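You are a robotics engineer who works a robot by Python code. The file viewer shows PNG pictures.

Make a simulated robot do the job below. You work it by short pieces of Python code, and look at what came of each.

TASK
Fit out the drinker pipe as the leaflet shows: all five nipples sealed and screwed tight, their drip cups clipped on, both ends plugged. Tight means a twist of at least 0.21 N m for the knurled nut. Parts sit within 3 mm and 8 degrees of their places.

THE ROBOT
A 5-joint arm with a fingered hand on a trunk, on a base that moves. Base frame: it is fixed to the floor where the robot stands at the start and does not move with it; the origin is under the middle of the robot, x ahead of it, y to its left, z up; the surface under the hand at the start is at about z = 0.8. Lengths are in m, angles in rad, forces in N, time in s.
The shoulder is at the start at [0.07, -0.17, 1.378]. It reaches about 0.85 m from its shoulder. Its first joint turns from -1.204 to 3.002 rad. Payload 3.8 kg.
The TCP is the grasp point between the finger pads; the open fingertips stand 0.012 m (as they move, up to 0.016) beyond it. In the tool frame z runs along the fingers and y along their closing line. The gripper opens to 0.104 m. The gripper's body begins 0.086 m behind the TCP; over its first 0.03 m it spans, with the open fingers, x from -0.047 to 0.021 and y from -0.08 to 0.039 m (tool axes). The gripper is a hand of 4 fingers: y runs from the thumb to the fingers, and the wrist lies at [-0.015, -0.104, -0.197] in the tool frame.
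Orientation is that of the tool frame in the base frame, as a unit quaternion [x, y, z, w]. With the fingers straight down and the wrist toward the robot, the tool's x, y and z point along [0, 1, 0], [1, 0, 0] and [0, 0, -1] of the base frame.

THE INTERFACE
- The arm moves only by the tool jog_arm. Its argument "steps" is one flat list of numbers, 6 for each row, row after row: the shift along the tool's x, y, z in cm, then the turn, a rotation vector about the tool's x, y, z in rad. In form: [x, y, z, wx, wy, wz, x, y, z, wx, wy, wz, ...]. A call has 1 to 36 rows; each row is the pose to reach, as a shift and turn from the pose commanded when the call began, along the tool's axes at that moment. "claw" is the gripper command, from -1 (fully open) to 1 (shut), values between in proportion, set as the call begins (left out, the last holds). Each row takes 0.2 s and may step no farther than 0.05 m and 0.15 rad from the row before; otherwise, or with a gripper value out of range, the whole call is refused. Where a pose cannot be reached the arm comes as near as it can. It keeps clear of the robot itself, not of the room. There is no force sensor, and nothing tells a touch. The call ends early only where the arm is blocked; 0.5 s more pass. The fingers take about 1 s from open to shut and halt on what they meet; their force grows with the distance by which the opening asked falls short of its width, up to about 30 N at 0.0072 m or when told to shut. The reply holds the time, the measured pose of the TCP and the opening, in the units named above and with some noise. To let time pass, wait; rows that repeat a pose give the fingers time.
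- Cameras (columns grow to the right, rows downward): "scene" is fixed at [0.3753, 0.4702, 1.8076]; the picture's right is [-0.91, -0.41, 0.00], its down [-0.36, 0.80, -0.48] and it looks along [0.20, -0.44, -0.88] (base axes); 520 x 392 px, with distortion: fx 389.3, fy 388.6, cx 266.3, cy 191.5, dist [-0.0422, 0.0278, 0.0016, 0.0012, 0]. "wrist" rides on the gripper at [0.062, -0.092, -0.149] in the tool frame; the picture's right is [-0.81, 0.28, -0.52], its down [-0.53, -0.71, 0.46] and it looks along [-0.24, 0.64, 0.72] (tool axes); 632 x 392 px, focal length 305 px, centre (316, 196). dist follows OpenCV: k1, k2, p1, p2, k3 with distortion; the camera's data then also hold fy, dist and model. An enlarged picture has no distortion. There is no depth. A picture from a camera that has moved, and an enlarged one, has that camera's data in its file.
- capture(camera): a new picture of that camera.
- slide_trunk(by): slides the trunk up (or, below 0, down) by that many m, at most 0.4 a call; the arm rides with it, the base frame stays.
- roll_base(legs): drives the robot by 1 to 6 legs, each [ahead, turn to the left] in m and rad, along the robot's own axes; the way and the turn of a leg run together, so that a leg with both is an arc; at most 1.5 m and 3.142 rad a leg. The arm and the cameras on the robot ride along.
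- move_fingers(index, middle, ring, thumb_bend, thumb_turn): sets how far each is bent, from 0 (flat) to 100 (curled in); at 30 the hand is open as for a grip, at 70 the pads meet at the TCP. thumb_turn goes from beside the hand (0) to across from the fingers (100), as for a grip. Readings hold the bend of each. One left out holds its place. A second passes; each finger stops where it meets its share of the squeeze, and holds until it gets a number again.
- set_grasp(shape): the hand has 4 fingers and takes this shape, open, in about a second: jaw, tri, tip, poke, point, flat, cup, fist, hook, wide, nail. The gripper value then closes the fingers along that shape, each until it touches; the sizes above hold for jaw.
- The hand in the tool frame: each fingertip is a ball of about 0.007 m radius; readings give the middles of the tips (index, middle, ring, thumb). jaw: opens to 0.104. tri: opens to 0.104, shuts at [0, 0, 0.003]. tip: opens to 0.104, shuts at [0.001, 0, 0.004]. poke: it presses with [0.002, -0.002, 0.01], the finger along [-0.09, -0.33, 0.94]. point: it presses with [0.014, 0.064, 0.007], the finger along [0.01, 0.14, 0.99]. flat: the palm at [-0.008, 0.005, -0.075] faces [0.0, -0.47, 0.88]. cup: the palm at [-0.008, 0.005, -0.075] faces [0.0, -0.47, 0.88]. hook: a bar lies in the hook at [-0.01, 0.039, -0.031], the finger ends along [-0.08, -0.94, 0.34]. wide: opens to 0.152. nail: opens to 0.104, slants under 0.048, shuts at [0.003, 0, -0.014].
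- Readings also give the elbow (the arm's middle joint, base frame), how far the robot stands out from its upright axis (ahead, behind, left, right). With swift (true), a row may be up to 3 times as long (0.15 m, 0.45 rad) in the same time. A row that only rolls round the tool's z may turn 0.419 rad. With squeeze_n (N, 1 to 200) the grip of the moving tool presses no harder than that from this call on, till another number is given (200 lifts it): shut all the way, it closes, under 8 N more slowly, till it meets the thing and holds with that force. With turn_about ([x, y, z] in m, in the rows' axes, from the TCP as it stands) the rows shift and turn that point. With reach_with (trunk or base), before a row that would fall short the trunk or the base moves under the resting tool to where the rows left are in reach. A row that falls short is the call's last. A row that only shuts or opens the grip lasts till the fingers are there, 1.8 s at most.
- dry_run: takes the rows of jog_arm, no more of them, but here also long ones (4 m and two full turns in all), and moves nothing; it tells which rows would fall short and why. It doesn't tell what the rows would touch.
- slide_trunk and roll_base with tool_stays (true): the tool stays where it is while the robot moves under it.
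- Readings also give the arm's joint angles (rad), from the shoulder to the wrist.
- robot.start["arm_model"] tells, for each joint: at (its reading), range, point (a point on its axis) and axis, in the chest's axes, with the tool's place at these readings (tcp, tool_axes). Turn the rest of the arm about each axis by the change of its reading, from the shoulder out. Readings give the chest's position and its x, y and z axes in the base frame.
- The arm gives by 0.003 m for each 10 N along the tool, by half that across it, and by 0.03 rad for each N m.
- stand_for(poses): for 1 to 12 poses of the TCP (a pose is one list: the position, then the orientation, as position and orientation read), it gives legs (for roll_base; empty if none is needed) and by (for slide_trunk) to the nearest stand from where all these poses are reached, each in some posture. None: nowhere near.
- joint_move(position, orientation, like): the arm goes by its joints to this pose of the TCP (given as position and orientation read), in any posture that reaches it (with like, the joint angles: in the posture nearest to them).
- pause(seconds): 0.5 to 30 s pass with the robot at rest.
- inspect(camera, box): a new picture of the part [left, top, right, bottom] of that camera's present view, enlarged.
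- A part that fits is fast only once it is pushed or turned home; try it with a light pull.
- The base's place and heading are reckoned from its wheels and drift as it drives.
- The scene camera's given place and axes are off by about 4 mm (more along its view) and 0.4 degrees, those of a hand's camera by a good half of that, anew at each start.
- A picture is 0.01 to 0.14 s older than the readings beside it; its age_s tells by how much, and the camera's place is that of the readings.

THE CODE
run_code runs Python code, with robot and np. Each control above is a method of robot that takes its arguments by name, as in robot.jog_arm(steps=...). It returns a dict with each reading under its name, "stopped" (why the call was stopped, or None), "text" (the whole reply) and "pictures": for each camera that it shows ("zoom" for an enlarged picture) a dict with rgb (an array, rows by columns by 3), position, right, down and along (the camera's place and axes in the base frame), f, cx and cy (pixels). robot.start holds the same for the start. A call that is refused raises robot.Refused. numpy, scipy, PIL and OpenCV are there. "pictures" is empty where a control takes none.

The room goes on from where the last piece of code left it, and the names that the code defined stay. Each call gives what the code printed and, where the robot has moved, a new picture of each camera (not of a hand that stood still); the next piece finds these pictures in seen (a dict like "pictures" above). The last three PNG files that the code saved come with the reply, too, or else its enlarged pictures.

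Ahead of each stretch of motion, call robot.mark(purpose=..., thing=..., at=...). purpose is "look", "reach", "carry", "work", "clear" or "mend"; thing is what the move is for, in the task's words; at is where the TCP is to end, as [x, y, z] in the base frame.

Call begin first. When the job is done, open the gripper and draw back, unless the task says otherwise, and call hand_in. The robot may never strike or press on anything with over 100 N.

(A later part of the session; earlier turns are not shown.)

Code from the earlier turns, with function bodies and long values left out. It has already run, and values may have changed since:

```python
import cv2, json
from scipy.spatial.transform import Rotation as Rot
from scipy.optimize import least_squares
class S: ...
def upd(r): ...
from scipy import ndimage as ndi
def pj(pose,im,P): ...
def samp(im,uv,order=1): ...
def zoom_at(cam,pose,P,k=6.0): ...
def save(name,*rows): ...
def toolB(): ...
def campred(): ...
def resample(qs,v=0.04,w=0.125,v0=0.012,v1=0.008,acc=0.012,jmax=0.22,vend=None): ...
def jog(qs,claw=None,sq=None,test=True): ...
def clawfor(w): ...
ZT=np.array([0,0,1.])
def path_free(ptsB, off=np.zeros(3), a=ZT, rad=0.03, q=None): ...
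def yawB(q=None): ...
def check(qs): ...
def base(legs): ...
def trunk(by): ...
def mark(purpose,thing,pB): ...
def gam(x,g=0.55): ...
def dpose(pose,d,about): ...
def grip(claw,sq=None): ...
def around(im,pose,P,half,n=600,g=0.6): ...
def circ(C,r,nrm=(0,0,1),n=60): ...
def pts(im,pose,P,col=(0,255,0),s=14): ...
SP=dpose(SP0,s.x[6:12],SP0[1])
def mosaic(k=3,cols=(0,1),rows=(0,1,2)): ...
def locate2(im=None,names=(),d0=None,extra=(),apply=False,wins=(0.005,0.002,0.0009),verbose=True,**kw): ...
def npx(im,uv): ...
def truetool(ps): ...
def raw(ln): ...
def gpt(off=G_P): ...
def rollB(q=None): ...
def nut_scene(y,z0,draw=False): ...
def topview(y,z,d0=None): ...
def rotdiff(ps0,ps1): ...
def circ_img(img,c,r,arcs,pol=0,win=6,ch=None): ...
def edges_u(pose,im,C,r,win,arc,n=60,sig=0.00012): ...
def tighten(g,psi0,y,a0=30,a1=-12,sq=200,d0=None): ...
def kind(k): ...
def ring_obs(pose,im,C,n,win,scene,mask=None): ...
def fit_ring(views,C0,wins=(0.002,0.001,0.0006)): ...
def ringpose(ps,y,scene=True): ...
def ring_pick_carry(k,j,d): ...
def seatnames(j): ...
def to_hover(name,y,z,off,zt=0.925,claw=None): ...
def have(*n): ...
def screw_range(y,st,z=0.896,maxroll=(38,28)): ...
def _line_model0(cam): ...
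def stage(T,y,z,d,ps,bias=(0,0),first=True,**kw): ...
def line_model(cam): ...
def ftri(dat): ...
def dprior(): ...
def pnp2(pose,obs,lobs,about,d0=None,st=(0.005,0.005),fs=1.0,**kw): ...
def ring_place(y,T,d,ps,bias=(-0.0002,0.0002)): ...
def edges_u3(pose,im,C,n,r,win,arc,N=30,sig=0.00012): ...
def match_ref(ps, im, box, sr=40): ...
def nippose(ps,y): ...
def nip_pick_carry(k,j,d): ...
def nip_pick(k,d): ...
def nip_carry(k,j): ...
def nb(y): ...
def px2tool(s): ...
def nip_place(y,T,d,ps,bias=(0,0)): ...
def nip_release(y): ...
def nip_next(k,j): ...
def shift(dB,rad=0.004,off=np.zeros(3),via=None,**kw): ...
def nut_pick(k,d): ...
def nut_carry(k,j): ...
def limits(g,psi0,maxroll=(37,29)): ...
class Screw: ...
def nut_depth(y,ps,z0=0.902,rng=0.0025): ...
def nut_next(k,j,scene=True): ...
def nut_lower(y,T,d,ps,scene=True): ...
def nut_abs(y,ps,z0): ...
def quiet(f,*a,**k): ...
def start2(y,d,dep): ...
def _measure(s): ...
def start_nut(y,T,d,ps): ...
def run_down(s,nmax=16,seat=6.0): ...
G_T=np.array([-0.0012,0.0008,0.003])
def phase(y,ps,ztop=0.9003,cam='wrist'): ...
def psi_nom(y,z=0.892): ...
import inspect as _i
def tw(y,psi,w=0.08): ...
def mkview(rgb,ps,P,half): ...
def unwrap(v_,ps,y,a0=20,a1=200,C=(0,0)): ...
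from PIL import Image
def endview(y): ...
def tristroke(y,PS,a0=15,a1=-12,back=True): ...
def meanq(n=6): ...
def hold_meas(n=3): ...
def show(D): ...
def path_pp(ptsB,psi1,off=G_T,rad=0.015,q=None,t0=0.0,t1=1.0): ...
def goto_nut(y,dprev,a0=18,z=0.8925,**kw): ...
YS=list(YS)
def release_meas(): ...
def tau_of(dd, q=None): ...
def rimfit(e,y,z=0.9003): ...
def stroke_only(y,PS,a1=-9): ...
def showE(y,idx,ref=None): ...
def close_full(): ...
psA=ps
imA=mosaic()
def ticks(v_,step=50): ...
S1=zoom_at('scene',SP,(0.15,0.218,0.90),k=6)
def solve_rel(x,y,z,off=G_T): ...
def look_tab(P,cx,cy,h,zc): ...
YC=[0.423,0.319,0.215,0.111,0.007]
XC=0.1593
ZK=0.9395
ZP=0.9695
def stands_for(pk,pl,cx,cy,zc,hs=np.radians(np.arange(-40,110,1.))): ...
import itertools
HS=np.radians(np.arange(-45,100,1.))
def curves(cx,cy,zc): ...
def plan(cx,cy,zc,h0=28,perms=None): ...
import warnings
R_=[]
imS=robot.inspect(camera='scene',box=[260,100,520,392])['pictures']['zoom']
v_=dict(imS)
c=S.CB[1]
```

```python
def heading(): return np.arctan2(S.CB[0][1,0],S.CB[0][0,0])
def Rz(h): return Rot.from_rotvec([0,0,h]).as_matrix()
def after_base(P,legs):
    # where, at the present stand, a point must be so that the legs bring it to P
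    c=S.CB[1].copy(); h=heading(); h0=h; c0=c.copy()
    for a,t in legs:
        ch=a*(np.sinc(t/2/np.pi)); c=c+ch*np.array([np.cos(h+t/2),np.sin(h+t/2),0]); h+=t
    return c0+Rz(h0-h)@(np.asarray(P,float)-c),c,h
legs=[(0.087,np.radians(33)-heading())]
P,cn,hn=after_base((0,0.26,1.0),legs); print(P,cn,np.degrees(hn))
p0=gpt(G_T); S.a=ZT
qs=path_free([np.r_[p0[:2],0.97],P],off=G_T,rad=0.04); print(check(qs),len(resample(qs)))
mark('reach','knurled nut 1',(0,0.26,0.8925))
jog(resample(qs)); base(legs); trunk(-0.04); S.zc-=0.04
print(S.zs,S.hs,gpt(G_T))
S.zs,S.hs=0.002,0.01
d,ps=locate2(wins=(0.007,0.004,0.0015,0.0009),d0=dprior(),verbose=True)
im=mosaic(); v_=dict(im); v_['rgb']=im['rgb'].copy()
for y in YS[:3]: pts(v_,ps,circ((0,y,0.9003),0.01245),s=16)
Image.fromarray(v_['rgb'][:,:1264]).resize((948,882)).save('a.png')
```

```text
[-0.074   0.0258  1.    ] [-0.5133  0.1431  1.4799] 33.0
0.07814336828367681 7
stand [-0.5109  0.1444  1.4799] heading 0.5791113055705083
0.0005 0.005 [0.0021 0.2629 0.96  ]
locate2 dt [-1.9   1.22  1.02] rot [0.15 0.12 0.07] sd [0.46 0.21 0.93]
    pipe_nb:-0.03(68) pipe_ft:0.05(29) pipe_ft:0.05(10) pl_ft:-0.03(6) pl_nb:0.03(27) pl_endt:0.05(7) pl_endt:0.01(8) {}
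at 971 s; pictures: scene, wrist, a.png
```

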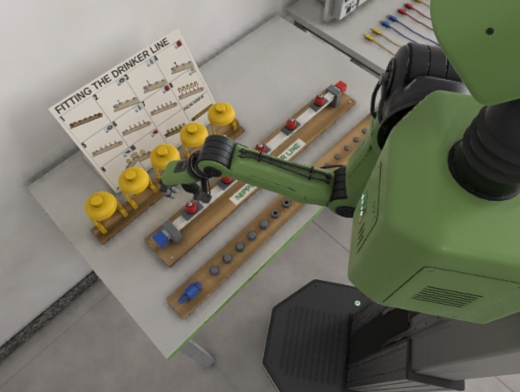

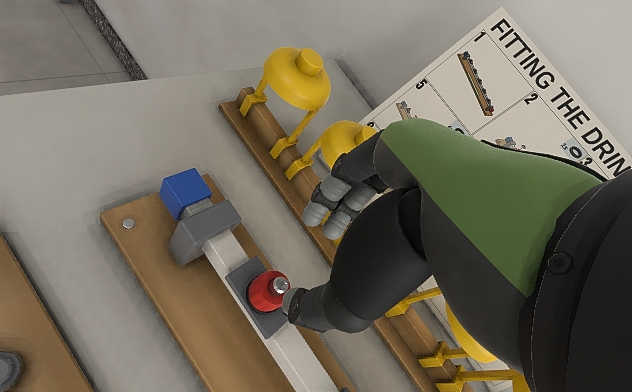

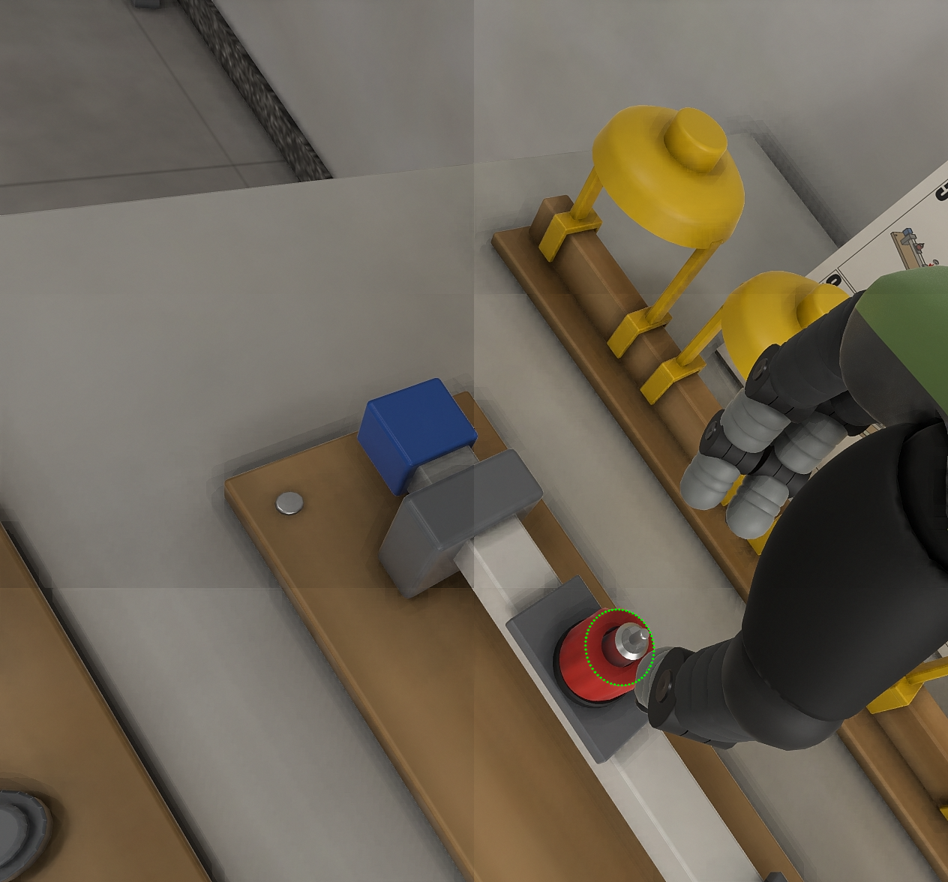

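```python
imB,psB=im,ps
print('prior',np.round(dprior()[:3]*1e3,1))
y=0.26; PS1=psi_nom(y); gT=np.array([0,y,0.8925])-np.r_[d[:2],0.0]
qs=path_pp([gT+[0,0,0.03],gT],PS1+np.radians(15),t0=0,t1=0.7); print(check(qs),np.degrees(PS1))
jog(resample(qs,vend=(0.015,0.008)))
S.zs=0.001
d,ps=locate2(wins=(0.004,0.0015,0.0009),d0=d,verbose=False); pT,RT=truetool(ps); C=pT+RT@G_T; print('grasp point',np.round((C-[0,y,0])*1e3,1),'roll',rollB())
UA=(70,250); E=[quiet(endview,y)]; print(E[0]['ph'])
```

```text
prior [1.6 2.2 1.4]
0.19762016394039242 28.90160235707328
locate2 dt [-1.9   1.04  0.71] rot [0.1  0.18 0.13] sd [0.64 0.25 0.9 ]
grasp point [ -0.   -0.2 893.2] roll -10.39677418522892
(13, 0.89)
at 973 s; pictures: scene, wrist, a.png
```

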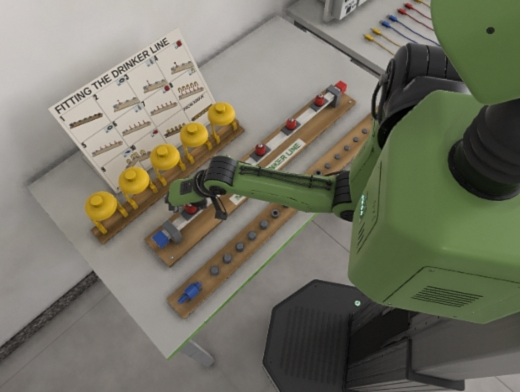

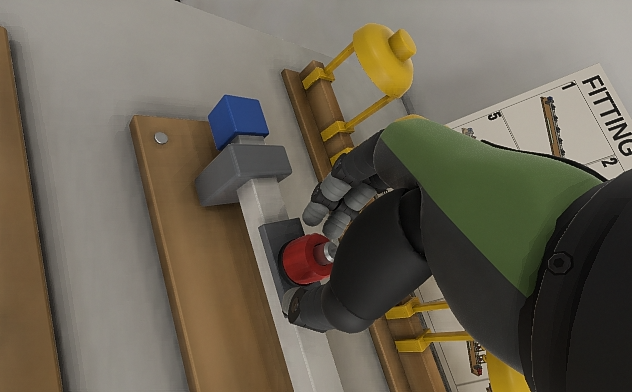

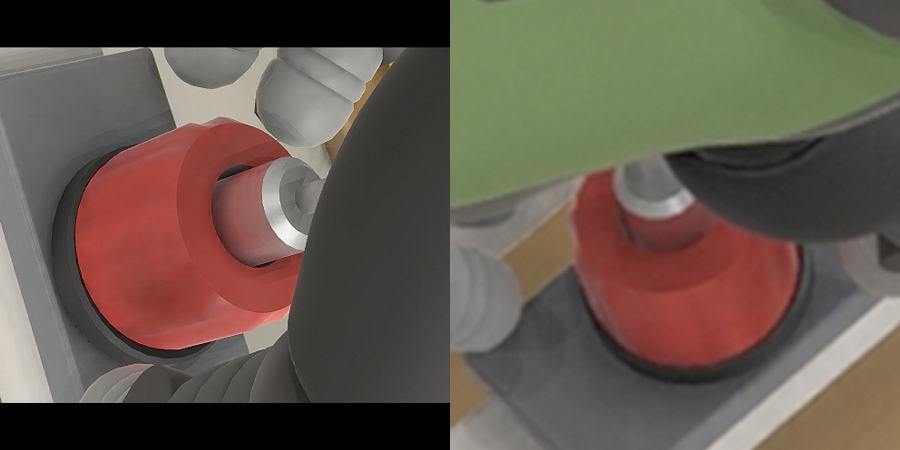

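```python
S.CB=(S.CB[0],S.CB[1]+np.array([-0.0019,0.001,0])); gT=gT+np.array([-0.0019,0.001,0]); d=d-np.r_[-0.0019,0.001,0,0,0,0]
mark('work','knurled nut 1',(0,0.26,0.8925))
close_full(); stroke_only(0.26,PS1,-12); E.append(endview(0.26)); print(tau_of(E[-1]['d']-d))
showE(0.26,[0,1])
```

```text
shut [64.0, 63.0, 100.0, 62.0, 100.0] [[0.0094, 0.016, 0.0031], [-0.0102, 0.0159, 0.0036], [-0.025, -0.0044, -0.0653], [-0.0012, -0.0171, 0.0019]]
locate2 dt [-0.2   0.68 -0.08] rot [-0.11  0.17  0.64] sd [0.45 0.21 0.92]
phase (11, 0.64) tips [[0.0074, 0.0141, 0.0032], [-0.0065, 0.0172, 0.0029], [-0.025, -0.0044, -0.0653], [-0.0062, -0.0157, 0.0015]]
{'u': [-0.46, -0.34, 0.82], 'tau_u': 0.3, 'tau_z': 0.367, 'dt_tool': [0.55, -0.01, 0.87], 'rot_tool': [0.13, -0.21, -0.49]}
[[-0.17, -0.22], [-0.1, -0.25]]
at 978 s; pictures: scene, wrist, a.png, b.png
```

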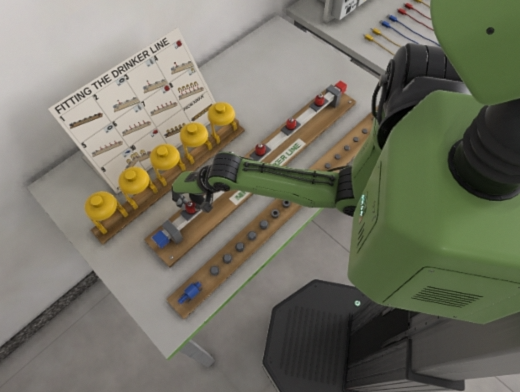

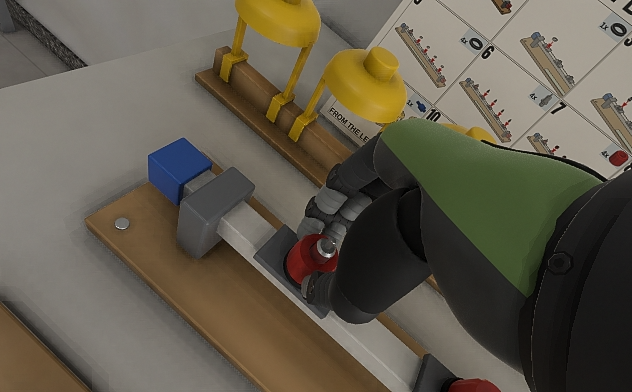

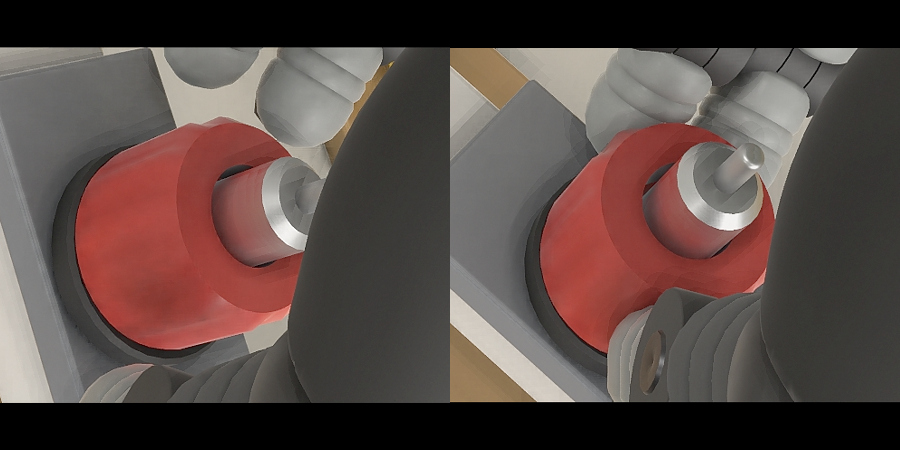

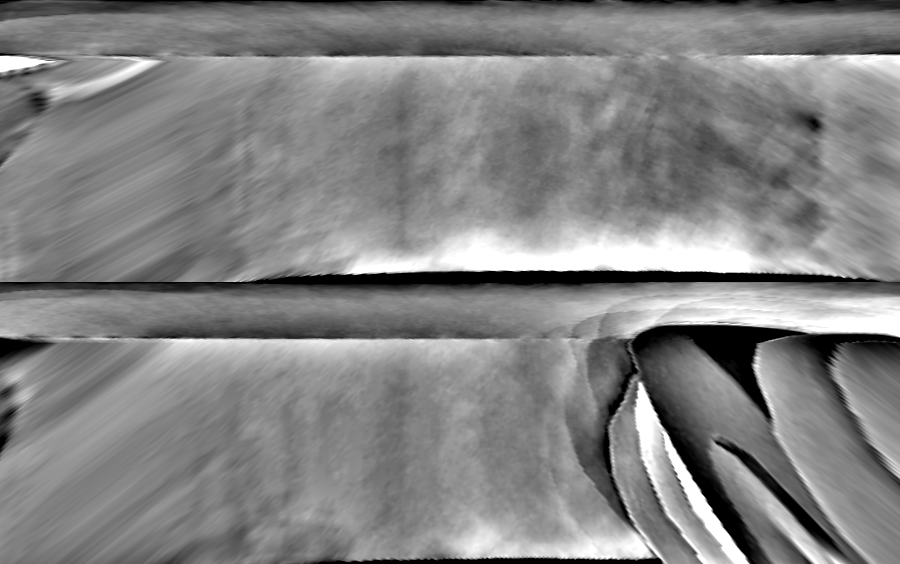

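```python
DL=E[-1]['d']; mark('clear','knurled nut 1',gT); grip(clawfor(0.042),200)
d,ps=locate2(wins=(0.004,0.0015,0.0009),d0=dprior(),verbose=False); print(tau_of(DL-d))
imC,psC=mosaic(),ps
def rbox(c,h,f):
    D=np.array([[1,0,0],[0,1,0],[0,0,1],[1,1,0],[1,0,1],[0,1,1],[1,1,1]],float); D/=np.linalg.norm(D,axis=1)[:,None]
    Sg=np.array(list(itertools.product((-1,1),repeat=3)),float)
    return (np.asarray(c)+Sg[:,None]*((np.asarray(h)-f)+f*D[None])).reshape(-1,3)
def lathe(prof,n=72,axis=2):
    th=np.linspace(0,2*np.pi,n,endpoint=False); P=np.concatenate([np.stack([r*np.cos(th),r*np.sin(th),z+0*th],1) for r,z in prof])
    return P if axis==2 else P[:,[0,2,1]]
CP=dict(rk=0.014,fk=0.002,zd=-0.0145,r3=0.024,z3=-0.0175,r2=0.034,z2=-0.022,r1=0.0375,z1=-0.027,r0=0.0395,z0=-0.038,lx=0.004,ly=0.003,cy=0.036,cx=0.014,cw=0.006,ct=-0.1013,cb=-0.1295,bt=0.004,wt=0.0028,fb=0.0007)
def cup_parts(p):
    a=np.radians([0,30,60,90]); f=p['fk']
    parts=[lathe([(p['rk']-f+f*np.sin(t),-f+f*np.cos(t)) for t in a]+[(p['rk'],p['zd']-0.001)],48),
           lathe([(p['rk'],p['zd']),(p['r3'],p['z3']),(p['r2'],p['z2']),(p['r1'],p['z1']),(p['r0'],p['z0'])],96)]
    for s in (1,-1):
        y=s*p['cy']
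        parts.append(rbox((0,y,(p['z0']+0.003+p['ct'])/2),(p['lx'],p['ly'],(p['z0']+0.003-p['ct'])/2),p['fb']))
        parts.append(rbox((0,y,p['ct']-p['bt']/2),(p['cx'],p['cw'],p['bt']/2),p['fb']))
        parts.append(rbox((-p['cx']+p['wt']/2,y,(p['ct']-0.002+p['cb'])/2),(p['wt']/2,p['cw'],(p['ct']-0.002-p['cb'])/2),p['fb']))
        parts.append(rbox((p['cx']-p['wt']/2,y,(p['ct']-0.002+p['cb'])/2),(p['wt']/2,p['cw'],(p['ct']-0.002-p['cb'])/2),p['fb']))
    return parts
def yel(V): return V[...,2]/(V.sum(-1)+8)
def sil_obs(ps,im,parts,T,win,step=0.0015,chan=yel,thr=(0.115,0.15),sig=0.00015,skip=()):
    # T=(R,p) object->bench; returns vertex ids, weights, image normals and observed normalised points
    W=[v@T[0].T+T[1] for v in parts]; off=np.cumsum([0]+[len(v) for v in W]); UV=[pj(ps,im,v) for v in W]
    dep=float((np.concatenate(W).mean(0)-ps[1])@ps[0][:,2]); H,Wd=im['rgb'].shape[:2]; Hs=[cv2.convexHull(u.astype(np.float32),returnPoints=False)[:,0] for u in UV]
    I,J,Tt,N,U,Z=[],[],[],[],[],[]
    for k,(u,h) in enumerate(zip(UV,Hs)):
        if k in skip: continue
        h2=np.roll(h,-1); e=u[h2]-u[h]; L=np.linalg.norm(e,axis=1); s=np.r_[0,np.cumsum(L)]; st=step*im['f']/dep
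        g=np.arange(st/2,s[-1],st); m=np.clip(np.searchsorted(s,g)-1,0,len(h)-1); t=(g-s[m])/L[m]
        n=np.stack([e[m,1],-e[m,0]],1)/L[m][:,None]; P=u[h[m]]+e[m]*t[:,None]; n*=np.sign(((P-u[h].mean(0))*n).sum(1))[:,None]
        z=(W[k]-ps[1])@ps[0][:,2]; za,zb=z[h[m]],z[h2[m]]; t3=t*za/(t*za+(1-t)*zb); ok=np.ones(len(P),bool)
        for k2,(u2,hh) in enumerate(zip(UV,Hs)):
            if k2!=k:
                c=u2[hh].astype(np.float32); mg=0.0007*im['f']/dep
                ok&=np.array([cv2.pointPolygonTest(c,(float(a),float(b)),True)<-0.8*mg for a,b in P+n*mg])
        I+=list(off[k]+h[m][ok]); J+=list(off[k]+h2[m][ok]); Tt+=list(t3[ok]); N+=list(n[ok]); U+=list(P[ok]); Z+=list((za+(zb-za)*t3)[ok])
    if not I: return None
    I,J,Tt,N,U,Z=map(np.array,(I,J,Tt,N,U,Z)); ds=0.00005; pad=max(0.0005,3*sig); ss=np.arange(-win-pad,win+pad,ds); sc=(im['f']/Z)
    V=samp(im,U[:,None]+N[:,None]*(ss[None]*sc[:,None])[...,None]); ok=~np.isnan(V).any((1,2))&(np.nan_to_num(V).sum(2).min(1)>12); V=np.nan_to_num(V)
    c=chan(V); G=ndi.gaussian_filter1d(c,1.3*sig/ds,axis=1,order=1,mode='nearest'); m=int(pad/ds); k=G[:,m:-m].argmax(1)+m; i=np.arange(len(k))
    ok&=(c[i,k-m]<thr[0])&(c[i,np.minimum(k+m,len(ss)-1)]>thr[1])&(k>m)&(k<len(ss)-m-1)
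    dc=V[i,np.minimum(k+m,len(ss)-1)]-V[i,k-m]; G2=ndi.gaussian_filter1d((V*dc[:,None]).sum(2),sig/ds,axis=1,order=1,mode='nearest')
    G2[np.abs(np.arange(len(ss))[None]-k[:,None])>int(2*sig/ds)]=-1e9; k=G2.argmax(1)
    O=U+N*(ss[k]*sc)[:,None]
    return dict(I=I[ok],J=J[ok],t=Tt[ok],n=N[ok],xy=npx(im,O[ok]),uv=O[ok])
def sil_res(ps,o,Vall,T):
    P=(Vall[o['I']]*(1-o['t'][:,None])+Vall[o['J']]*o['t'][:,None])@T[0].T+T[1]; d=(P-ps[1])@ps[0]
    return ((o['xy']-d[:,:2]/d[:,2:])*o['n']).sum(1)*d[:,2]
def drawsil(ps,im,parts,T,o=None,C=None,half=0.08,n=700,g=0.8):
    v_=around(im,ps,T[1]+T[0]@np.array([0,0,-0.06]) if C is None else C,half,n,g)
    for v in parts:
        u=pj(ps,v_,v@T[0].T+T[1]); h=cv2.convexHull(u.astype(np.float32))[:,0]
        cv2.polylines(v_['rgb'],[np.round((h-.5)*16).astype(np.int32)],True,(0,90,255),1,cv2.LINE_AA,4)
    if o is not None:
        for x in o['xy']: cv2.circle(v_['rgb'],(int((x[0]*v_['f']+v_['cx']-.5)*16),int((x[1]*v_['f']+v_['cy']-.5)*16)),20,(255,0,0),-1,cv2.LINE_AA,4)
    return v_['rgb']
T3=(np.eye(3),np.array([0.1593,0.215,0.9455])); T1=(np.eye(3),np.array([0.1593,0.423,0.9455])); parts=cup_parts(CP)
oa=sil_obs(psA,imA,parts,T3,0.002); ob=sil_obs(psB,imB,parts,T1,0.002)
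save('a.png',[drawsil(psA,imA,parts,T3,oa),drawsil(psB,imB,parts,T1,ob)])
```

```text
width 0.0432 bend [54.0, 54.0, 95.0, 53.0, 100.0] tips [[0.0092, 0.0283, 0.004], [-0.0076, 0.0284, 0.0035], [-0.0244, -0.0077, -0.056], [-0.0014, -0.0294, 0.0032]]
locate2 dt [0.13 0.06 0.49] rot [0.15 0.36 0.06] sd [0.45 0.21 0.92]
{'u': [-0.46, -0.34, 0.82], 'tau_u': 0.385, 'tau_z': 0.47, 'dt_tool': [0.6, -0.14, 0.66], 'rot_tool': [-0.03, -0.31, -0.59]}
at 980 s; pictures: scene, wrist, a.png
```

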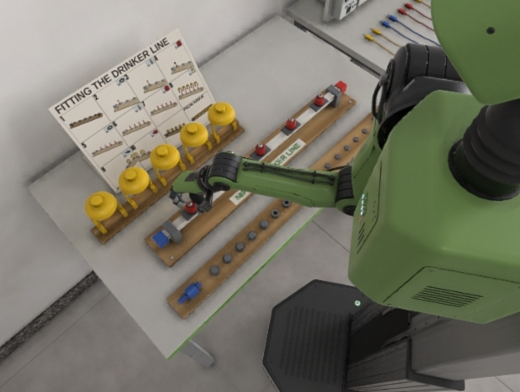

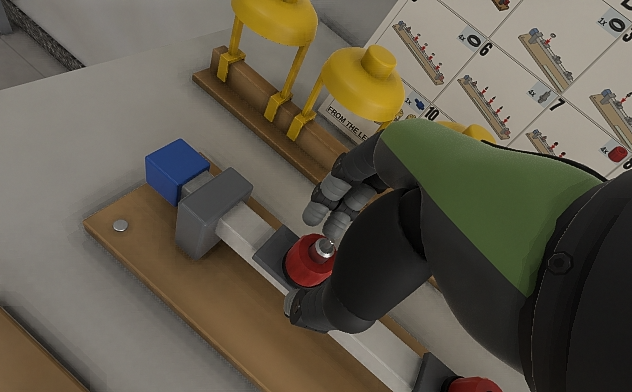

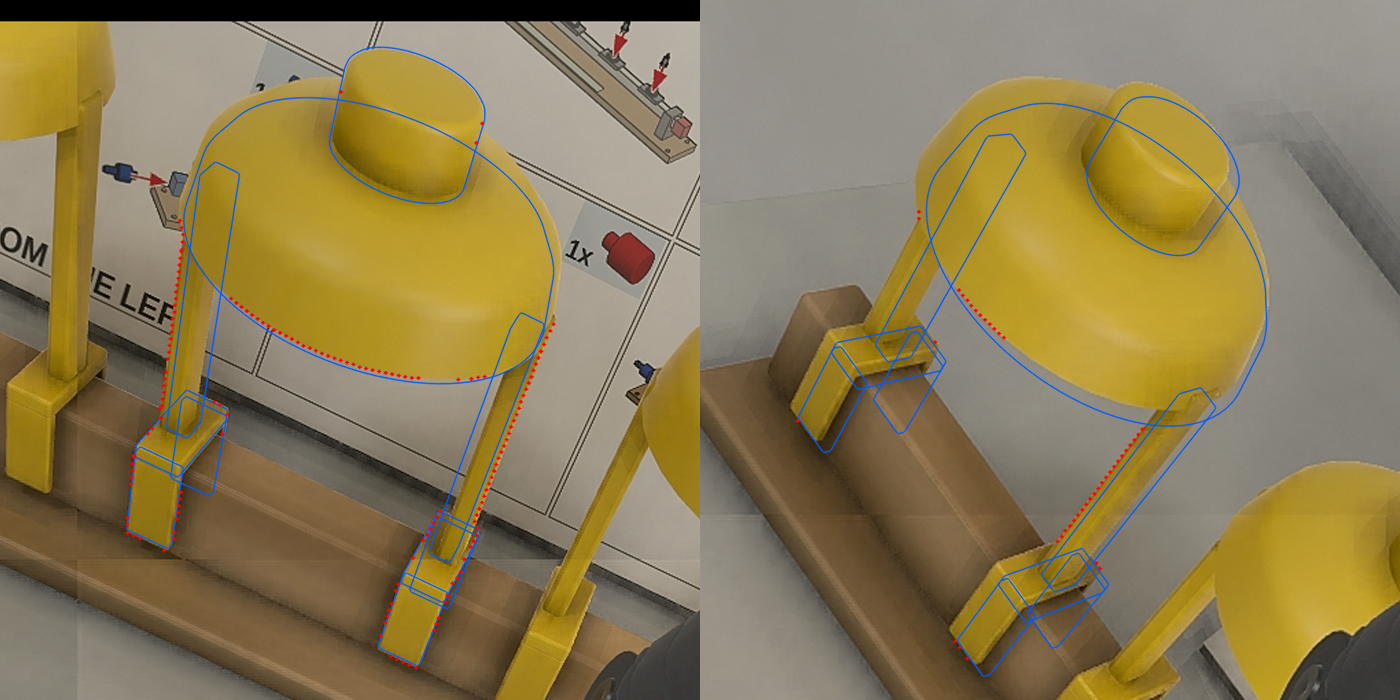

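```python
for nm,(u,v) in {'dome':(400,300),'knob':(550,140),'clip':(215,680),'legdark':(690,560),'wood':(350,700),'wooddark':(300,790),'gray':(50,850),'paper':(500,600)}.items():
    V=around(imA,psA,(0.15,0.218,0.895),0.075,900,1.0)['rgb'][v,u].astype(float); V2=None; print(nm,V,round(yel(V),3),round((V[1]-V[2])/(V.sum()+8),3))
r0=around(S1,SP,(0.15,0.218,0.90),0.075,900,1.0)['rgb']
for nm,(u,v) in {'dome':(400,420),'knob':(370,250),'clip':(410,800),'legdark':(290,620),'wood':(500,600),'wooddark':(600,690),'gray':(800,800)}.items():
    V=r0[v,u].astype(float); print('scene',nm,V,round(yel(V),3),round((V[1]-V[2])/(V.sum()+8),3))
```

```text
dome [165. 133.  30.] 0.089 0.307
knob [169. 137.  40.] 0.113 0.274
clip [127.  98.  11.] 0.045 0.357
legdark [144. 111.  20.] 0.071 0.322
wood [91. 67. 37.] 0.182 0.148
wooddark [84. 62. 37.] 0.194 0.131
gray [113. 105.  93.] 0.292 0.038
paper [119. 109.  93.] 0.283 0.049
scene dome [170. 135.  32.] 0.093 0.299
scene knob [180. 145.  33.] 0.09 0.306
scene clip [137. 104.  19.] 0.071 0.317
scene legdark [144. 110.  14.] 0.051 0.348
scene wood [124.  90.  54.] 0.196 0.13
scene wooddark [74. 55. 34.] 0.199 0.123
scene gray [123. 115. 102.] 0.293 0.037
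at 980 s; pictures: none, as the robot has not moved
```

```python
def yel(V): return 0.4-(V[...,1]-V[...,2])/(V.sum(-1)+8)
YT=(0.185,0.215)
CP.update(lyc=0.037,r0=0.04,z0=-0.037,r1=0.039,z1=-0.024,r2=0.035,z2=-0.019,r3=0.026,z3=-0.016)
def cup_parts(p):
    a=np.radians([0,30,60,90]); f=p['fk']
    parts=[lathe([(p['rk']-f+f*np.sin(t),-f+f*np.cos(t)) for t in a]+[(p['rk'],p['zd']-0.001)],48),
           lathe([(p['rk'],p['zd']),(p['r3'],p['z3']),(p['r2'],p['z2']),(p['r1'],p['z1']),(p['r0'],p['z0'])],96)]
    for s in (1,-1):
        y=s*p['cy']
        parts.append(rbox((0,s*p['lyc'],(p['z0']+0.003+p['ct'])/2),(p['lx'],p['ly'],(p['z0']+0.003-p['ct'])/2),p['fb']))
        parts.append(rbox((0,y,p['ct']-p['bt']/2),(p['cx'],p['cw'],p['bt']/2),p['fb']))
        parts.append(rbox((-p['cx']+p['wt']/2,y,(p['ct']-0.002+p['cb'])/2),(p['wt']/2,p['cw'],(p['ct']-0.002-p['cb'])/2),p['fb']))
        parts.append(rbox((p['cx']-p['wt']/2,y,(p['ct']-0.002+p['cb'])/2),(p['wt']/2,p['cw'],(p['ct']-0.002-p['cb'])/2),p['fb']))
    return parts
SC=[zoom_at('scene',SP,(0.159,y,0.89),k=6) for y in YC]
VW=[('A',imA,psA,[1,2,3]),('B',imB,psB,[0,1]),('C',imC,psC,[0,1])]+[('S',SC[i],SP,[i]) for i in range(5)]
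cupT=[(np.eye(3),np.array([0.1593,y,0.9455])) for y in [0.425,0.320,0.215,0.110,0.005]]
keys=['rk','r3','z3','r2','z2','r1','z1','r0','z0','lx','ly','lyc','cy','cx','cw','ct','cb','bt','wt','zd']
dcam={k:np.zeros(6) for k in 'ABC'}; CP0=dict(CP)
def unpack(x):
    p=dict(CP0); p.update({k:x[i] for i,k in enumerate(keys)}); n=len(keys)
    Ts=[(Rot.from_rotvec(x[n+6*i+3:n+6*i+6]).as_matrix(),x[n+6*i:n+6*i+3]) for i in range(5)]; n+=30
    cams={k:dpose(p_,x[n+6*i:n+6*i+6],np.array([0,0.13 if k=='A' else 0.26,0.88])) for i,(k,p_) in enumerate((('A',psA),('B',psB),('C',psC)))}; cams['S']=SP
    return p,Ts,cams
x=np.r_[[CP[k] for k in keys],np.concatenate([np.r_[T[1],0,0,0] for T in cupT]),np.zeros(18)]; x0=x.copy()
sp=np.r_[[0.002]*len(keys),np.tile([0.005,0.005,0.003,0.004,0.01,0.02],5),np.tile([0.0005,0.0003,0.0007,0.002,0.002,0.002],3)]
for win in (0.003,0.002,0.001,0.0007):
    p,Ts,cams=unpack(x); parts=cup_parts(p)
    OB=[(k,i,sil_obs(cams[k],im_,parts,Ts[i],win,thr=YT,sig=0.0003 if k=='S' else 0.00015)) for k,im_,_,ids in VW for i in ids]
    OB=[o for o in OB if o[2] is not None and len(o[2]['t'])>5]
    def f(x):
        p,Ts,cams=unpack(x); Va=np.concatenate(cup_parts(p)); r=np.concatenate([sil_res(cams[k],o,Va,Ts[i]) for k,i,o in OB])/(win/4)
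        return np.r_[np.sign(r)*np.sqrt(np.log1p(r*r))*0.5,(x-x0)/sp]
    x=least_squares(f,x,x_scale=1e-3,max_nfev=15).x
p,Ts,cams=unpack(x); CP=p; cupT=Ts; parts=cup_parts(CP); Va=np.concatenate(parts)
print({k:round(v*1e3,2) for k,v in CP.items()})
for T in Ts: print(np.round(T[1]*1e3,1),np.round(np.degrees(Rot.from_matrix(T[0]).as_rotvec()),2))
print(np.round(x[-18:].reshape(3,6)*1e3,2))
print([(k,i,len(o['t']),round(float(np.median(np.abs(sil_res(cams[k],o,Va,Ts[i]))))*1e3,2)) for k,i,o in OB])
g_=lambda k,i:[o for kk,ii,o in OB if kk==k and ii==i][0]
save('a.png',[drawsil(cams['A'],imA,parts,Ts[2],g_('A',2)),drawsil(cams['B'],imB,parts,Ts[0],g_('B',0))])
save('b.png',[drawsil(SP,SC[4],parts,Ts[4],g_('S',4)),drawsil(SP,SC[0],parts,Ts[0],g_('S',0))])
```

```text
{'rk': np.float64(13.8), 'fk': 2.0, 'zd': np.float64(-14.5), 'r3': np.float64(26.0), 'z3': np.float64(-16.0), 'r2': np.float64(33.99), 'z2': np.float64(-18.79), 'r1': np.float64(37.79), 'z1': np.float64(-22.85), 'r0': np.float64(40.8), 'z0': np.float64(-35.92), 'lx': np.float64(4.54), 'ly': np.float64(2.83), 'cy': np.float64(36.02), 'cx': np.float64(14.45), 'cw': np.float64(5.67), 'ct': np.float64(-101.31), 'cb': np.float64(-130.38), 'bt': np.float64(4.48), 'wt': np.float64(2.92), 'fb': 0.7, 'lyc': np.float64(37.93)}
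[159.4 426.5 945.5] [ 0.1   0.02 -0.02]
[159.5 320.8 945.2] [ 0.04 -0.02  0.03]
[159.6 215.  945.2] [-0.01  0.02 -0.11]
[159.7 109.2 945.2] [-0.03  0.07 -0.06]
[159.9   3.1 945.2] [ 0.    0.25 -0.25]
[[-0.28 -0.03  0.27 -0.23  0.37 -0.28]
 [-0.31 -0.11 -0.25  1.45  0.51 -0.26]
 [-0.14 -0.06 -0.26  0.27  0.15 -1.  ]]
[('A', 1, 165, 0.05), ('A', 2, 214, 0.05), ('A', 3, 126, 0.05), ('B', 0, 230, 0.05), ('B', 1, 96, 0.09), ('C', 0, 189, 0.05), ('C', 1, 181, 0.05), ('S', 0, 162, 0.09), ('S', 1, 121, 0.08), ('S', 2, 139, 0.09), ('S', 3, 143, 0.06), ('S', 4, 160, 0.06)]
at 980 s; pictures: a.png, b.png
```

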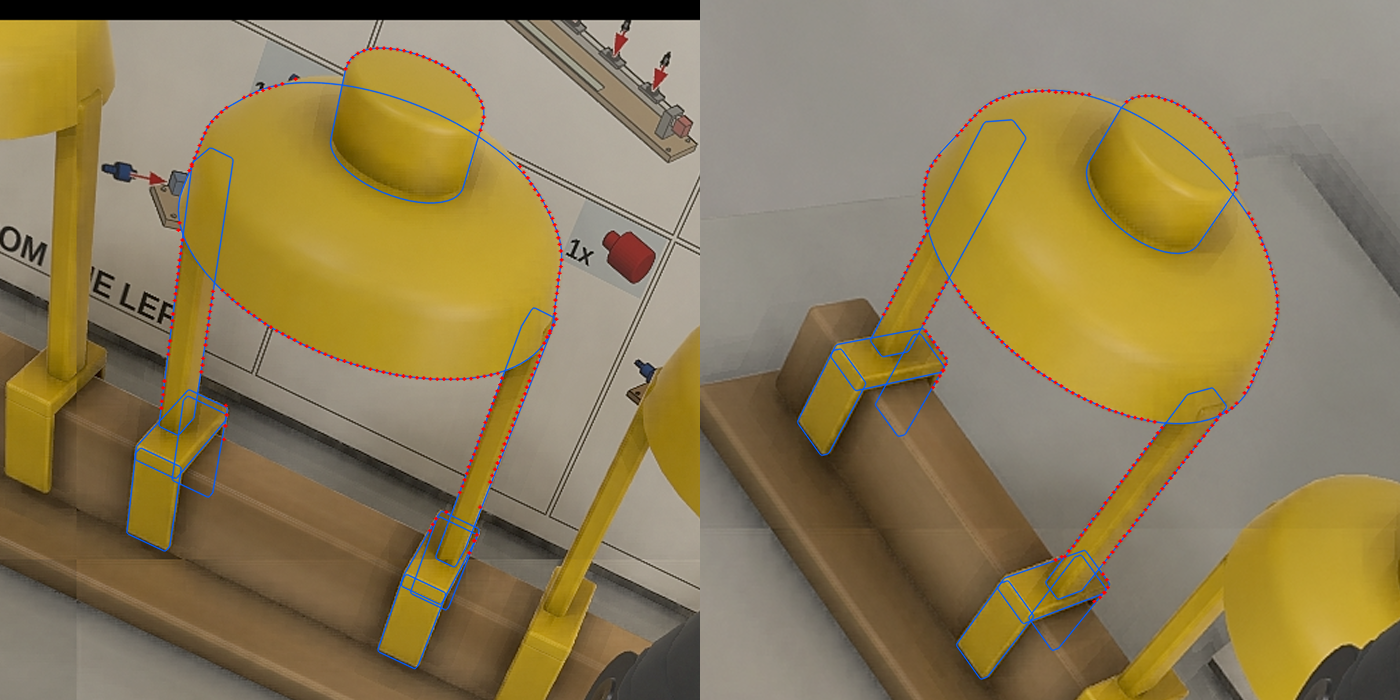

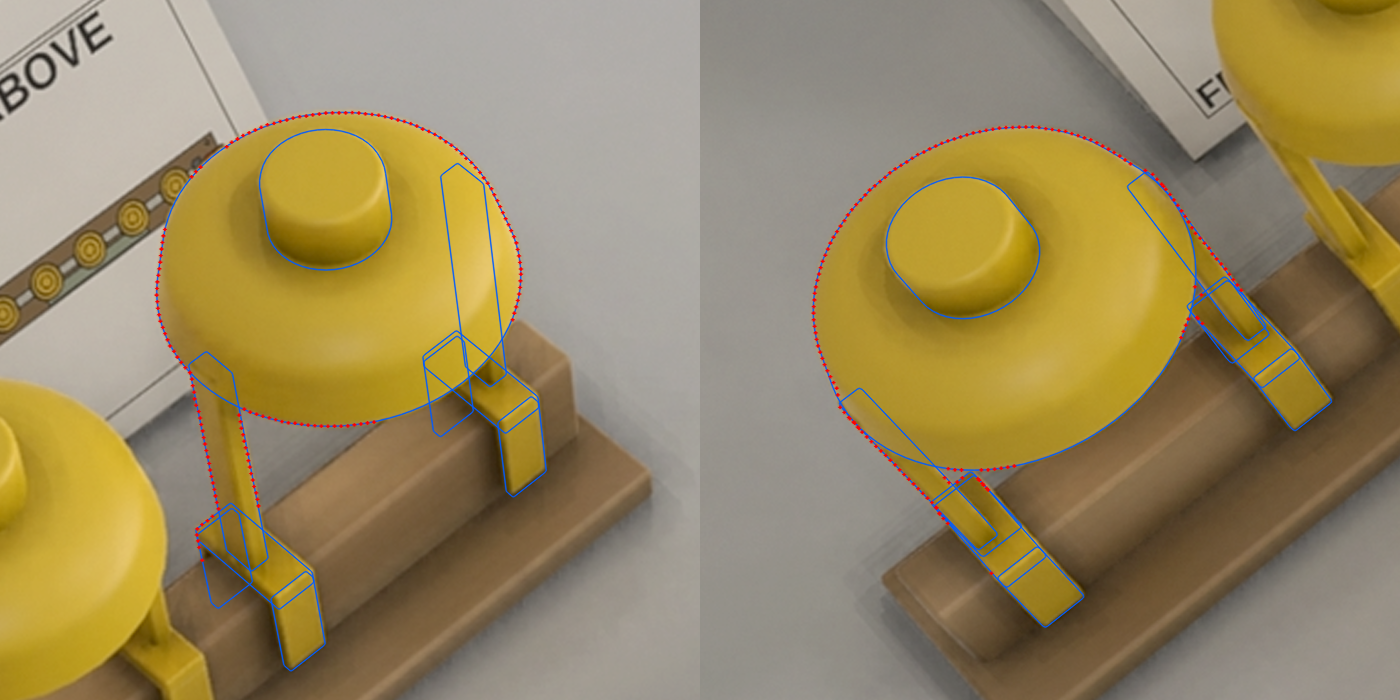

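```python
src=_i.getsource(sil_obs).replace("ok&=(c[i,k-m]<thr[0])&(c[i,np.minimum(k+m,len(ss)-1)]>thr[1])&","ok&=(c[i,k-m]<thr[0])&(c[i,np.minimum(k+m,len(ss)-1)]>thr[1])&(c[i,np.minimum(k+m,len(ss)-1)]-c[i,k-m]>0.05)&")
exec(src); YT=(0.185,0.14)
for win in (0.001,0.0007):
    p,Ts,cams=unpack(x); parts=cup_parts(p)
    OB=[(k,i,sil_obs(cams[k],im_,parts,Ts[i],win,thr=YT,sig=0.0003 if k=='S' else 0.00015)) for k,im_,_,ids in VW for i in ids]
    OB=[o for o in OB if o[2] is not None and len(o[2]['t'])>5]
    x=least_squares(f,x,x_scale=1e-3,max_nfev=15).x
p,Ts,cams=unpack(x); CP=p; cupT=Ts; parts=cup_parts(CP); Va=np.concatenate(parts)
print({k:round(float(v)*1e3,2) for k,v in CP.items()})
for T in Ts: print(np.round(T[1]*1e3,1),np.round(np.degrees(Rot.from_matrix(T[0]).as_rotvec()),2))
print([(k,i,len(o['t']),round(float(np.median(np.abs(sil_res(cams[k],o,Va,Ts[i]))))*1e3,2)) for k,i,o in OB])
Cc=Ts[2][1]+[0,0.036,-0.115]; Cd=Ts[0][1]+[0,-0.036,-0.115]
save('a.png',[drawsil(cams['A'],imA,parts,Ts[2],g_('A',2),C=Cc,half=0.03,n=600),drawsil(cams['B'],imB,parts,Ts[0],g_('B',0),C=Cd,half=0.03,n=600)],[around(imA,cams['A'],Cc,0.03,600,0.7)['rgb'],around(imB,cams['B'],Cd,0.03,600,0.7)['rgb']])
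z8=robot.inspect(camera='scene',box=[130,40,230,140])['pictures']['zoom']; Image.fromarray(z8['rgb']).resize((900,int(900*z8['rgb'].shape[0]/z8['rgb'].shape[1])),Image.LANCZOS).save('b.png')
```

```text
{'rk': 13.78, 'fk': 2.0, 'zd': -14.5, 'r3': 26.0, 'z3': -16.0, 'r2': 34.41, 'z2': -19.27, 'r1': 37.83, 'z1': -22.99, 'r0': 40.83, 'z0': -35.99, 'lx': 4.55, 'ly': 2.81, 'cy': 35.98, 'cx': 14.47, 'cw': 5.83, 'ct': -101.12, 'cb': -129.92, 'bt': 5.05, 'wt': 3.56, 'fb': 0.7, 'lyc': 37.93}
[159.5 426.6 945.6] [ 0.06  0.13 -0.06]
[159.6 320.8 945.3] [ 0.03  0.13 -0.01]
[159.6 215.  945.4] [-0.01  0.12  0.01]
[159.6 109.2 945.4] [-0.04  0.12  0.01]
[160.3   3.  944.8] [-0.11  0.2  -0.17]
[('A', 1, 234, 0.05), ('A', 2, 261, 0.06), ('A', 3, 146, 0.05), ('B', 0, 241, 0.06), ('B', 1, 102, 0.08), ('C', 0, 238, 0.06), ('C', 1, 185, 0.05), ('S', 0, 234, 0.08), ('S', 1, 199, 0.07), ('S', 2, 216, 0.06), ('S', 3, 192, 0.07), ('S', 4, 196, 0.06)]
at 980 s; pictures: a.png, b.png
```

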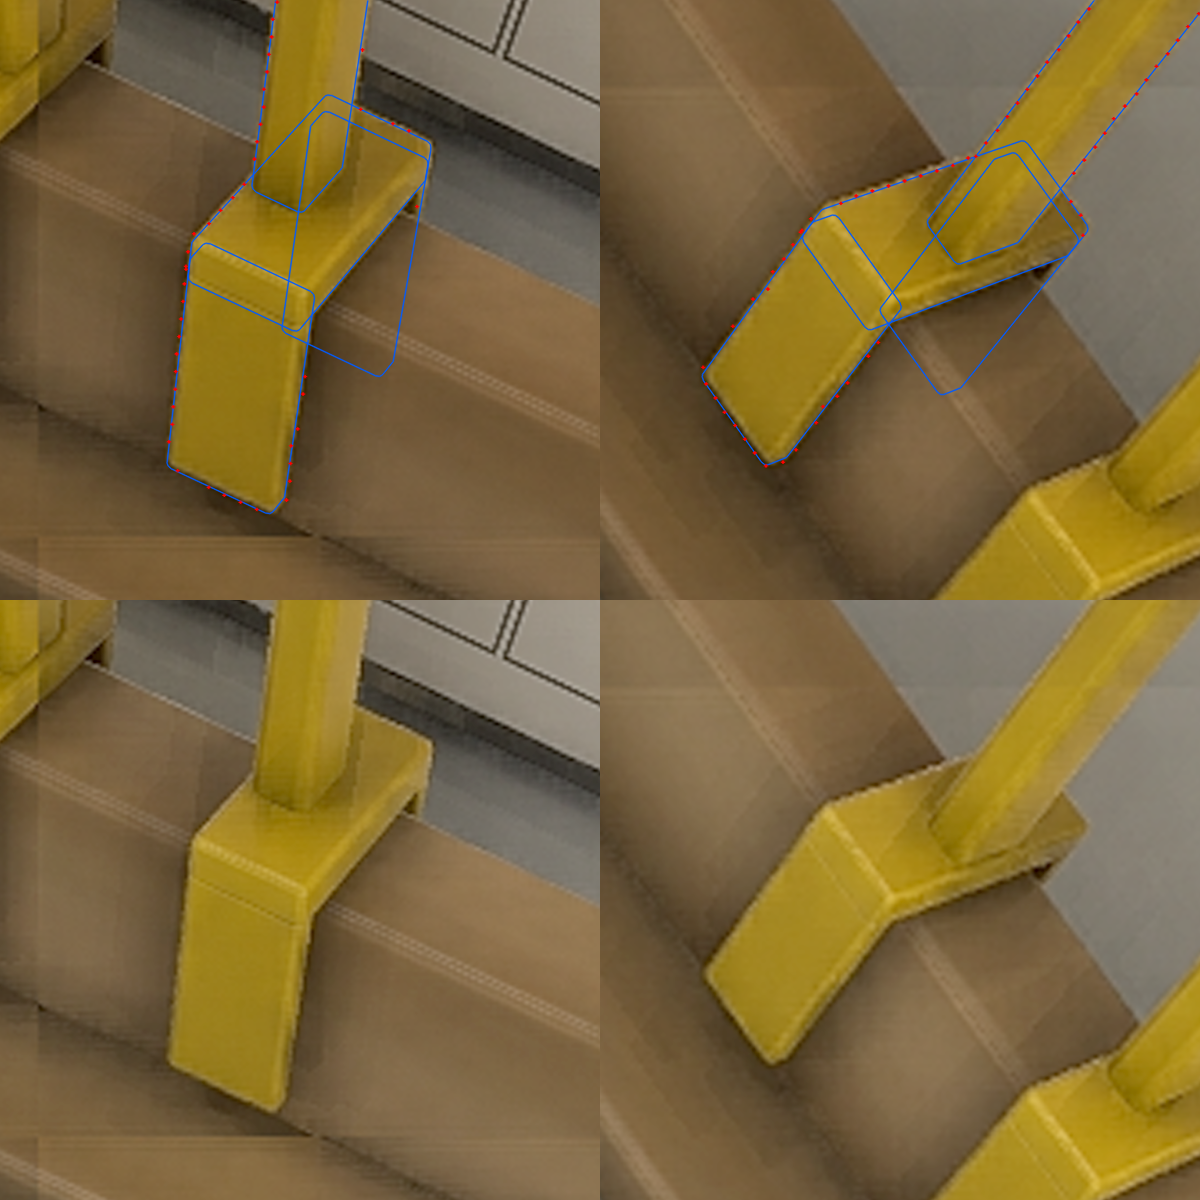

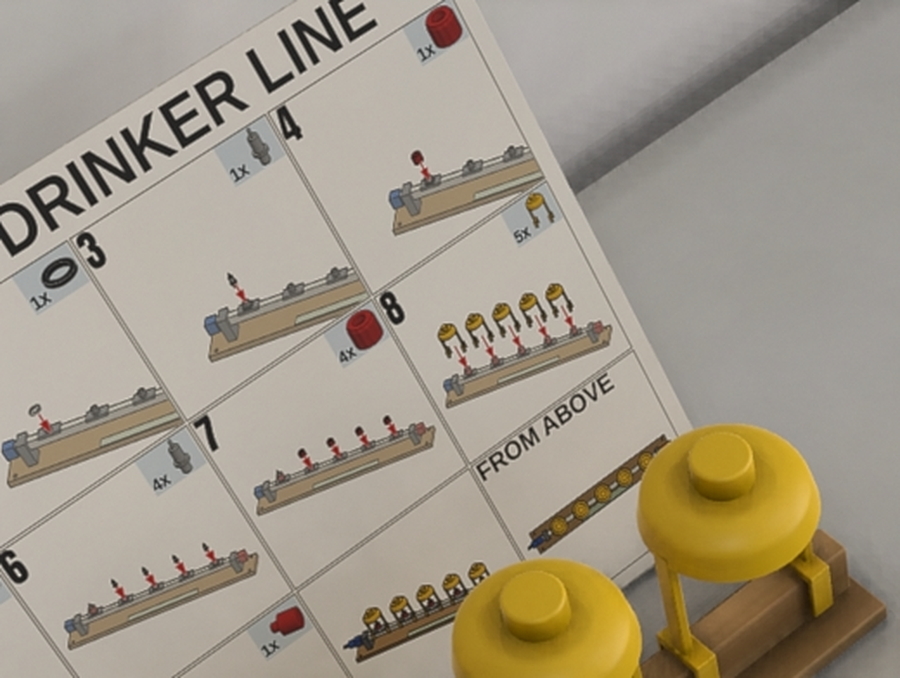

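```python
CP.update(bt=0.004,wt=0.0028,cw=0.0059,cy=0.036); CUP=cup_parts(CP); CUPV=np.concatenate(CUP)
YCM=[0.4266,0.3208,0.215,0.1092,0.0033]; XCM=0.1596; ZCM=0.9453
def fitobj(T0,views,parts,wins=(0.004,0.002,0.001,0.0007),st=0.004,sr=0.02,about=(0,0,-0.06),chan=yel,thr=None,Tp=None,step=0.0015,verbose=True,skip=()):
    Va=np.concatenate(parts); ab=np.array(about,float); Tp=Tp or T0; c=Tp[1]+Tp[0]@ab
    def mk(x): R=Rot.from_rotvec(x[3:]).as_matrix()@Tp[0]; return (R,c+x[:3]-R@ab)
    x=np.r_[T0[1]+T0[0]@ab-c,Rot.from_matrix(T0[0]@Tp[0].T).as_rotvec()]; sp=np.r_[np.ones(3)*st,np.ones(3)*sr]
    for win in wins:
        OB=[(ps_,sil_obs(ps_,im_,parts,mk(x),win,step=step,chan=chan,thr=thr or YT,sig=0.0003 if ps_ is SP else 0.00015,skip=skip)) for ps_,im_ in views]
        OB=[o for o in OB if o[1] is not None and len(o[1]['t'])>3]
        def f(x):
            T=mk(x); r=np.concatenate([sil_res(ps_,o,Va,T) for ps_,o in OB])/(win/4); return np.r_[np.sign(r)*np.sqrt(np.log1p(r*r))*0.5,x/sp]
        s=least_squares(f,x,x_scale=1e-3); x=s.x
    T=mk(x); sd=np.sqrt(np.diag(np.linalg.inv(s.jac.T@s.jac)))
    if verbose: print('fit at',np.round(T[1]*1e3,1),'rot',np.round(np.degrees(Rot.from_matrix(T[0]).as_rotvec()),2),'sd',np.round(sd[:3]*1e3,2),np.round(np.degrees(sd[3:]),2),[(len(o['t']),round(float(np.median(np.abs(sil_res(ps_,o,Va,T))))*1e3,2)) for ps_,o in OB])
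    S.ob=[o for _,o in OB]; return T
def camq(): return dpose(campred(),dprior(),toolB()[0])
def reach_cup(i,up=0.98,via=None,**kw):
    G=np.array([XCM,YCM[i],ZCM-0.006]); p0=gpt(G_T); S.a=ZT
    P=[np.r_[p0[:2],max(up,p0[2]+0.001)]] if p0[2]<up-0.005 else []
    qs=path_free(P+[np.r_[G[:2],up],G+[0,0,0.008]],off=G_T,rad=0.03); print('margin',round(check(qs),2),'yaw',round(yawB(qs[-1]),1),'elbow',round(qs[-1][2],2))
    mark('reach','drip cup',G); jog(resample(qs,vend=(0.01,0.008)),**kw)
def see_cup(i):
    ps=camq(); im=mosaic(); T=fitobj((np.eye(3),np.array([XCM,YCM[i],ZCM])),[(ps,im)],CUP,wins=(0.005,0.003,0.0015,0.0007),sr=0.005)
    pT,RT=truetool(ps); e=T[1]+[0,0,-0.006]-(pT+RT@G_T); print('to go',np.round(e*1e3,1)); S.im=im; S.ps=ps
    save('a.png',[drawsil(ps,im,CUP,T,S.ob[0],half=0.075,n=760)]); return T,e
reach_cup(4,claw=clawfor(0.044),sq=200)
T,e=see_cup(4)
```

```text
margin 0.24 yaw -31.7 elbow 1.4
fit at [160.8   4.7 946.8] rot [ 0.11  0.   -0.12] sd [0.1  0.12 0.37] [0.1  0.14 0.2 ] [(107, 0.05)]
to go [-1.6 -0.2 -7.3]
at 983 s; pictures: scene, wrist, a.png
```

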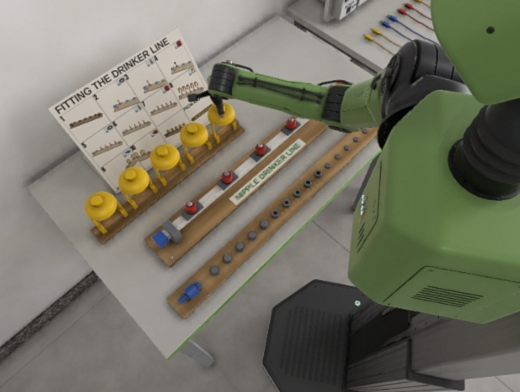

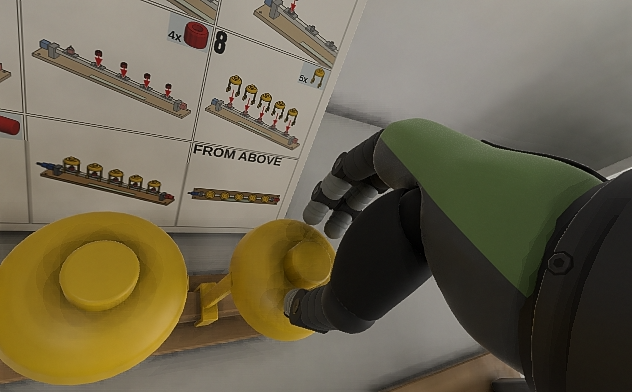

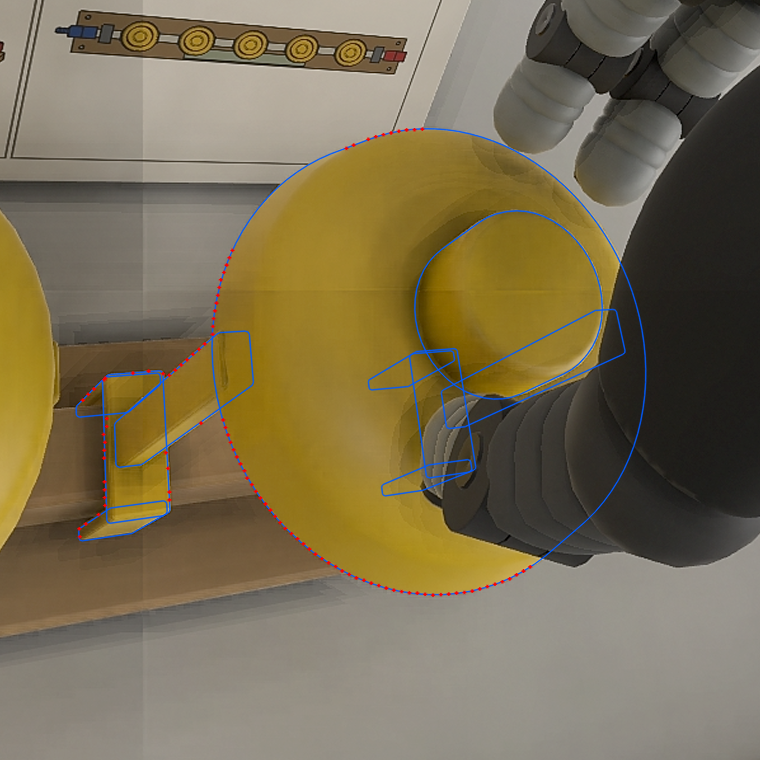

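```python
def in_hand(T,ps): pT,RT=truetool(ps); return (RT.T@T[0],RT.T@(T[1]-pT))
def from_hand(H,ps): pT,RT=truetool(ps); return (RT@H[0],pT+RT@H[1])
def close_on(sq,n=2):
    r=upd(robot.jog_arm(steps=[0,0,0,0,0,0]*n,claw=1.0,squeeze_n=float(sq))); print('shut',r['bend'],r['fingertips']); return r
jog(shift(e,via=[(e[0],e[1],e[2]*0.5)],rad=0.002,off=G_T,v=0.006,v0=0.004,v1=0.003))
close_on(10)
T,e=see_cup(4); H0=in_hand(T,S.ps); print(np.round(H0[1]*1e3,1))
Ts_=fitobj((np.eye(3),np.array([XCM,YCM[4],ZCM])),[(SP,zoom_at('scene',SP,(XCM,YCM[4],0.89)))],CUP,wins=(0.002,0.001,0.0007),st=0.001,sr=0.01)
```

```text
shut [62.0, 62.0, 95.0, 63.0, 100.0] [[0.009, 0.017, 0.0043], [-0.0091, 0.0178, 0.0039], [-0.0244, -0.0077, -0.056], [-0.0006, -0.02, 0.0041]]
fit at [158.8   6.7 944.6] rot [-0.01 -0.22 -0.24] sd [0.08 0.13 0.36] [0.11 0.13 0.22] [(114, 0.06)]
to go [-0.7  1.2 -1.8]
[-0.5 -0.4 -1.2]
fit at [159.1   5.3 943.8] rot [-0.31 -0.25 -0.42] sd [0.4  0.29 0.62] [0.08 0.07 0.13] [(169, 0.09)]
at 986 s; pictures: scene, wrist, a.png
```

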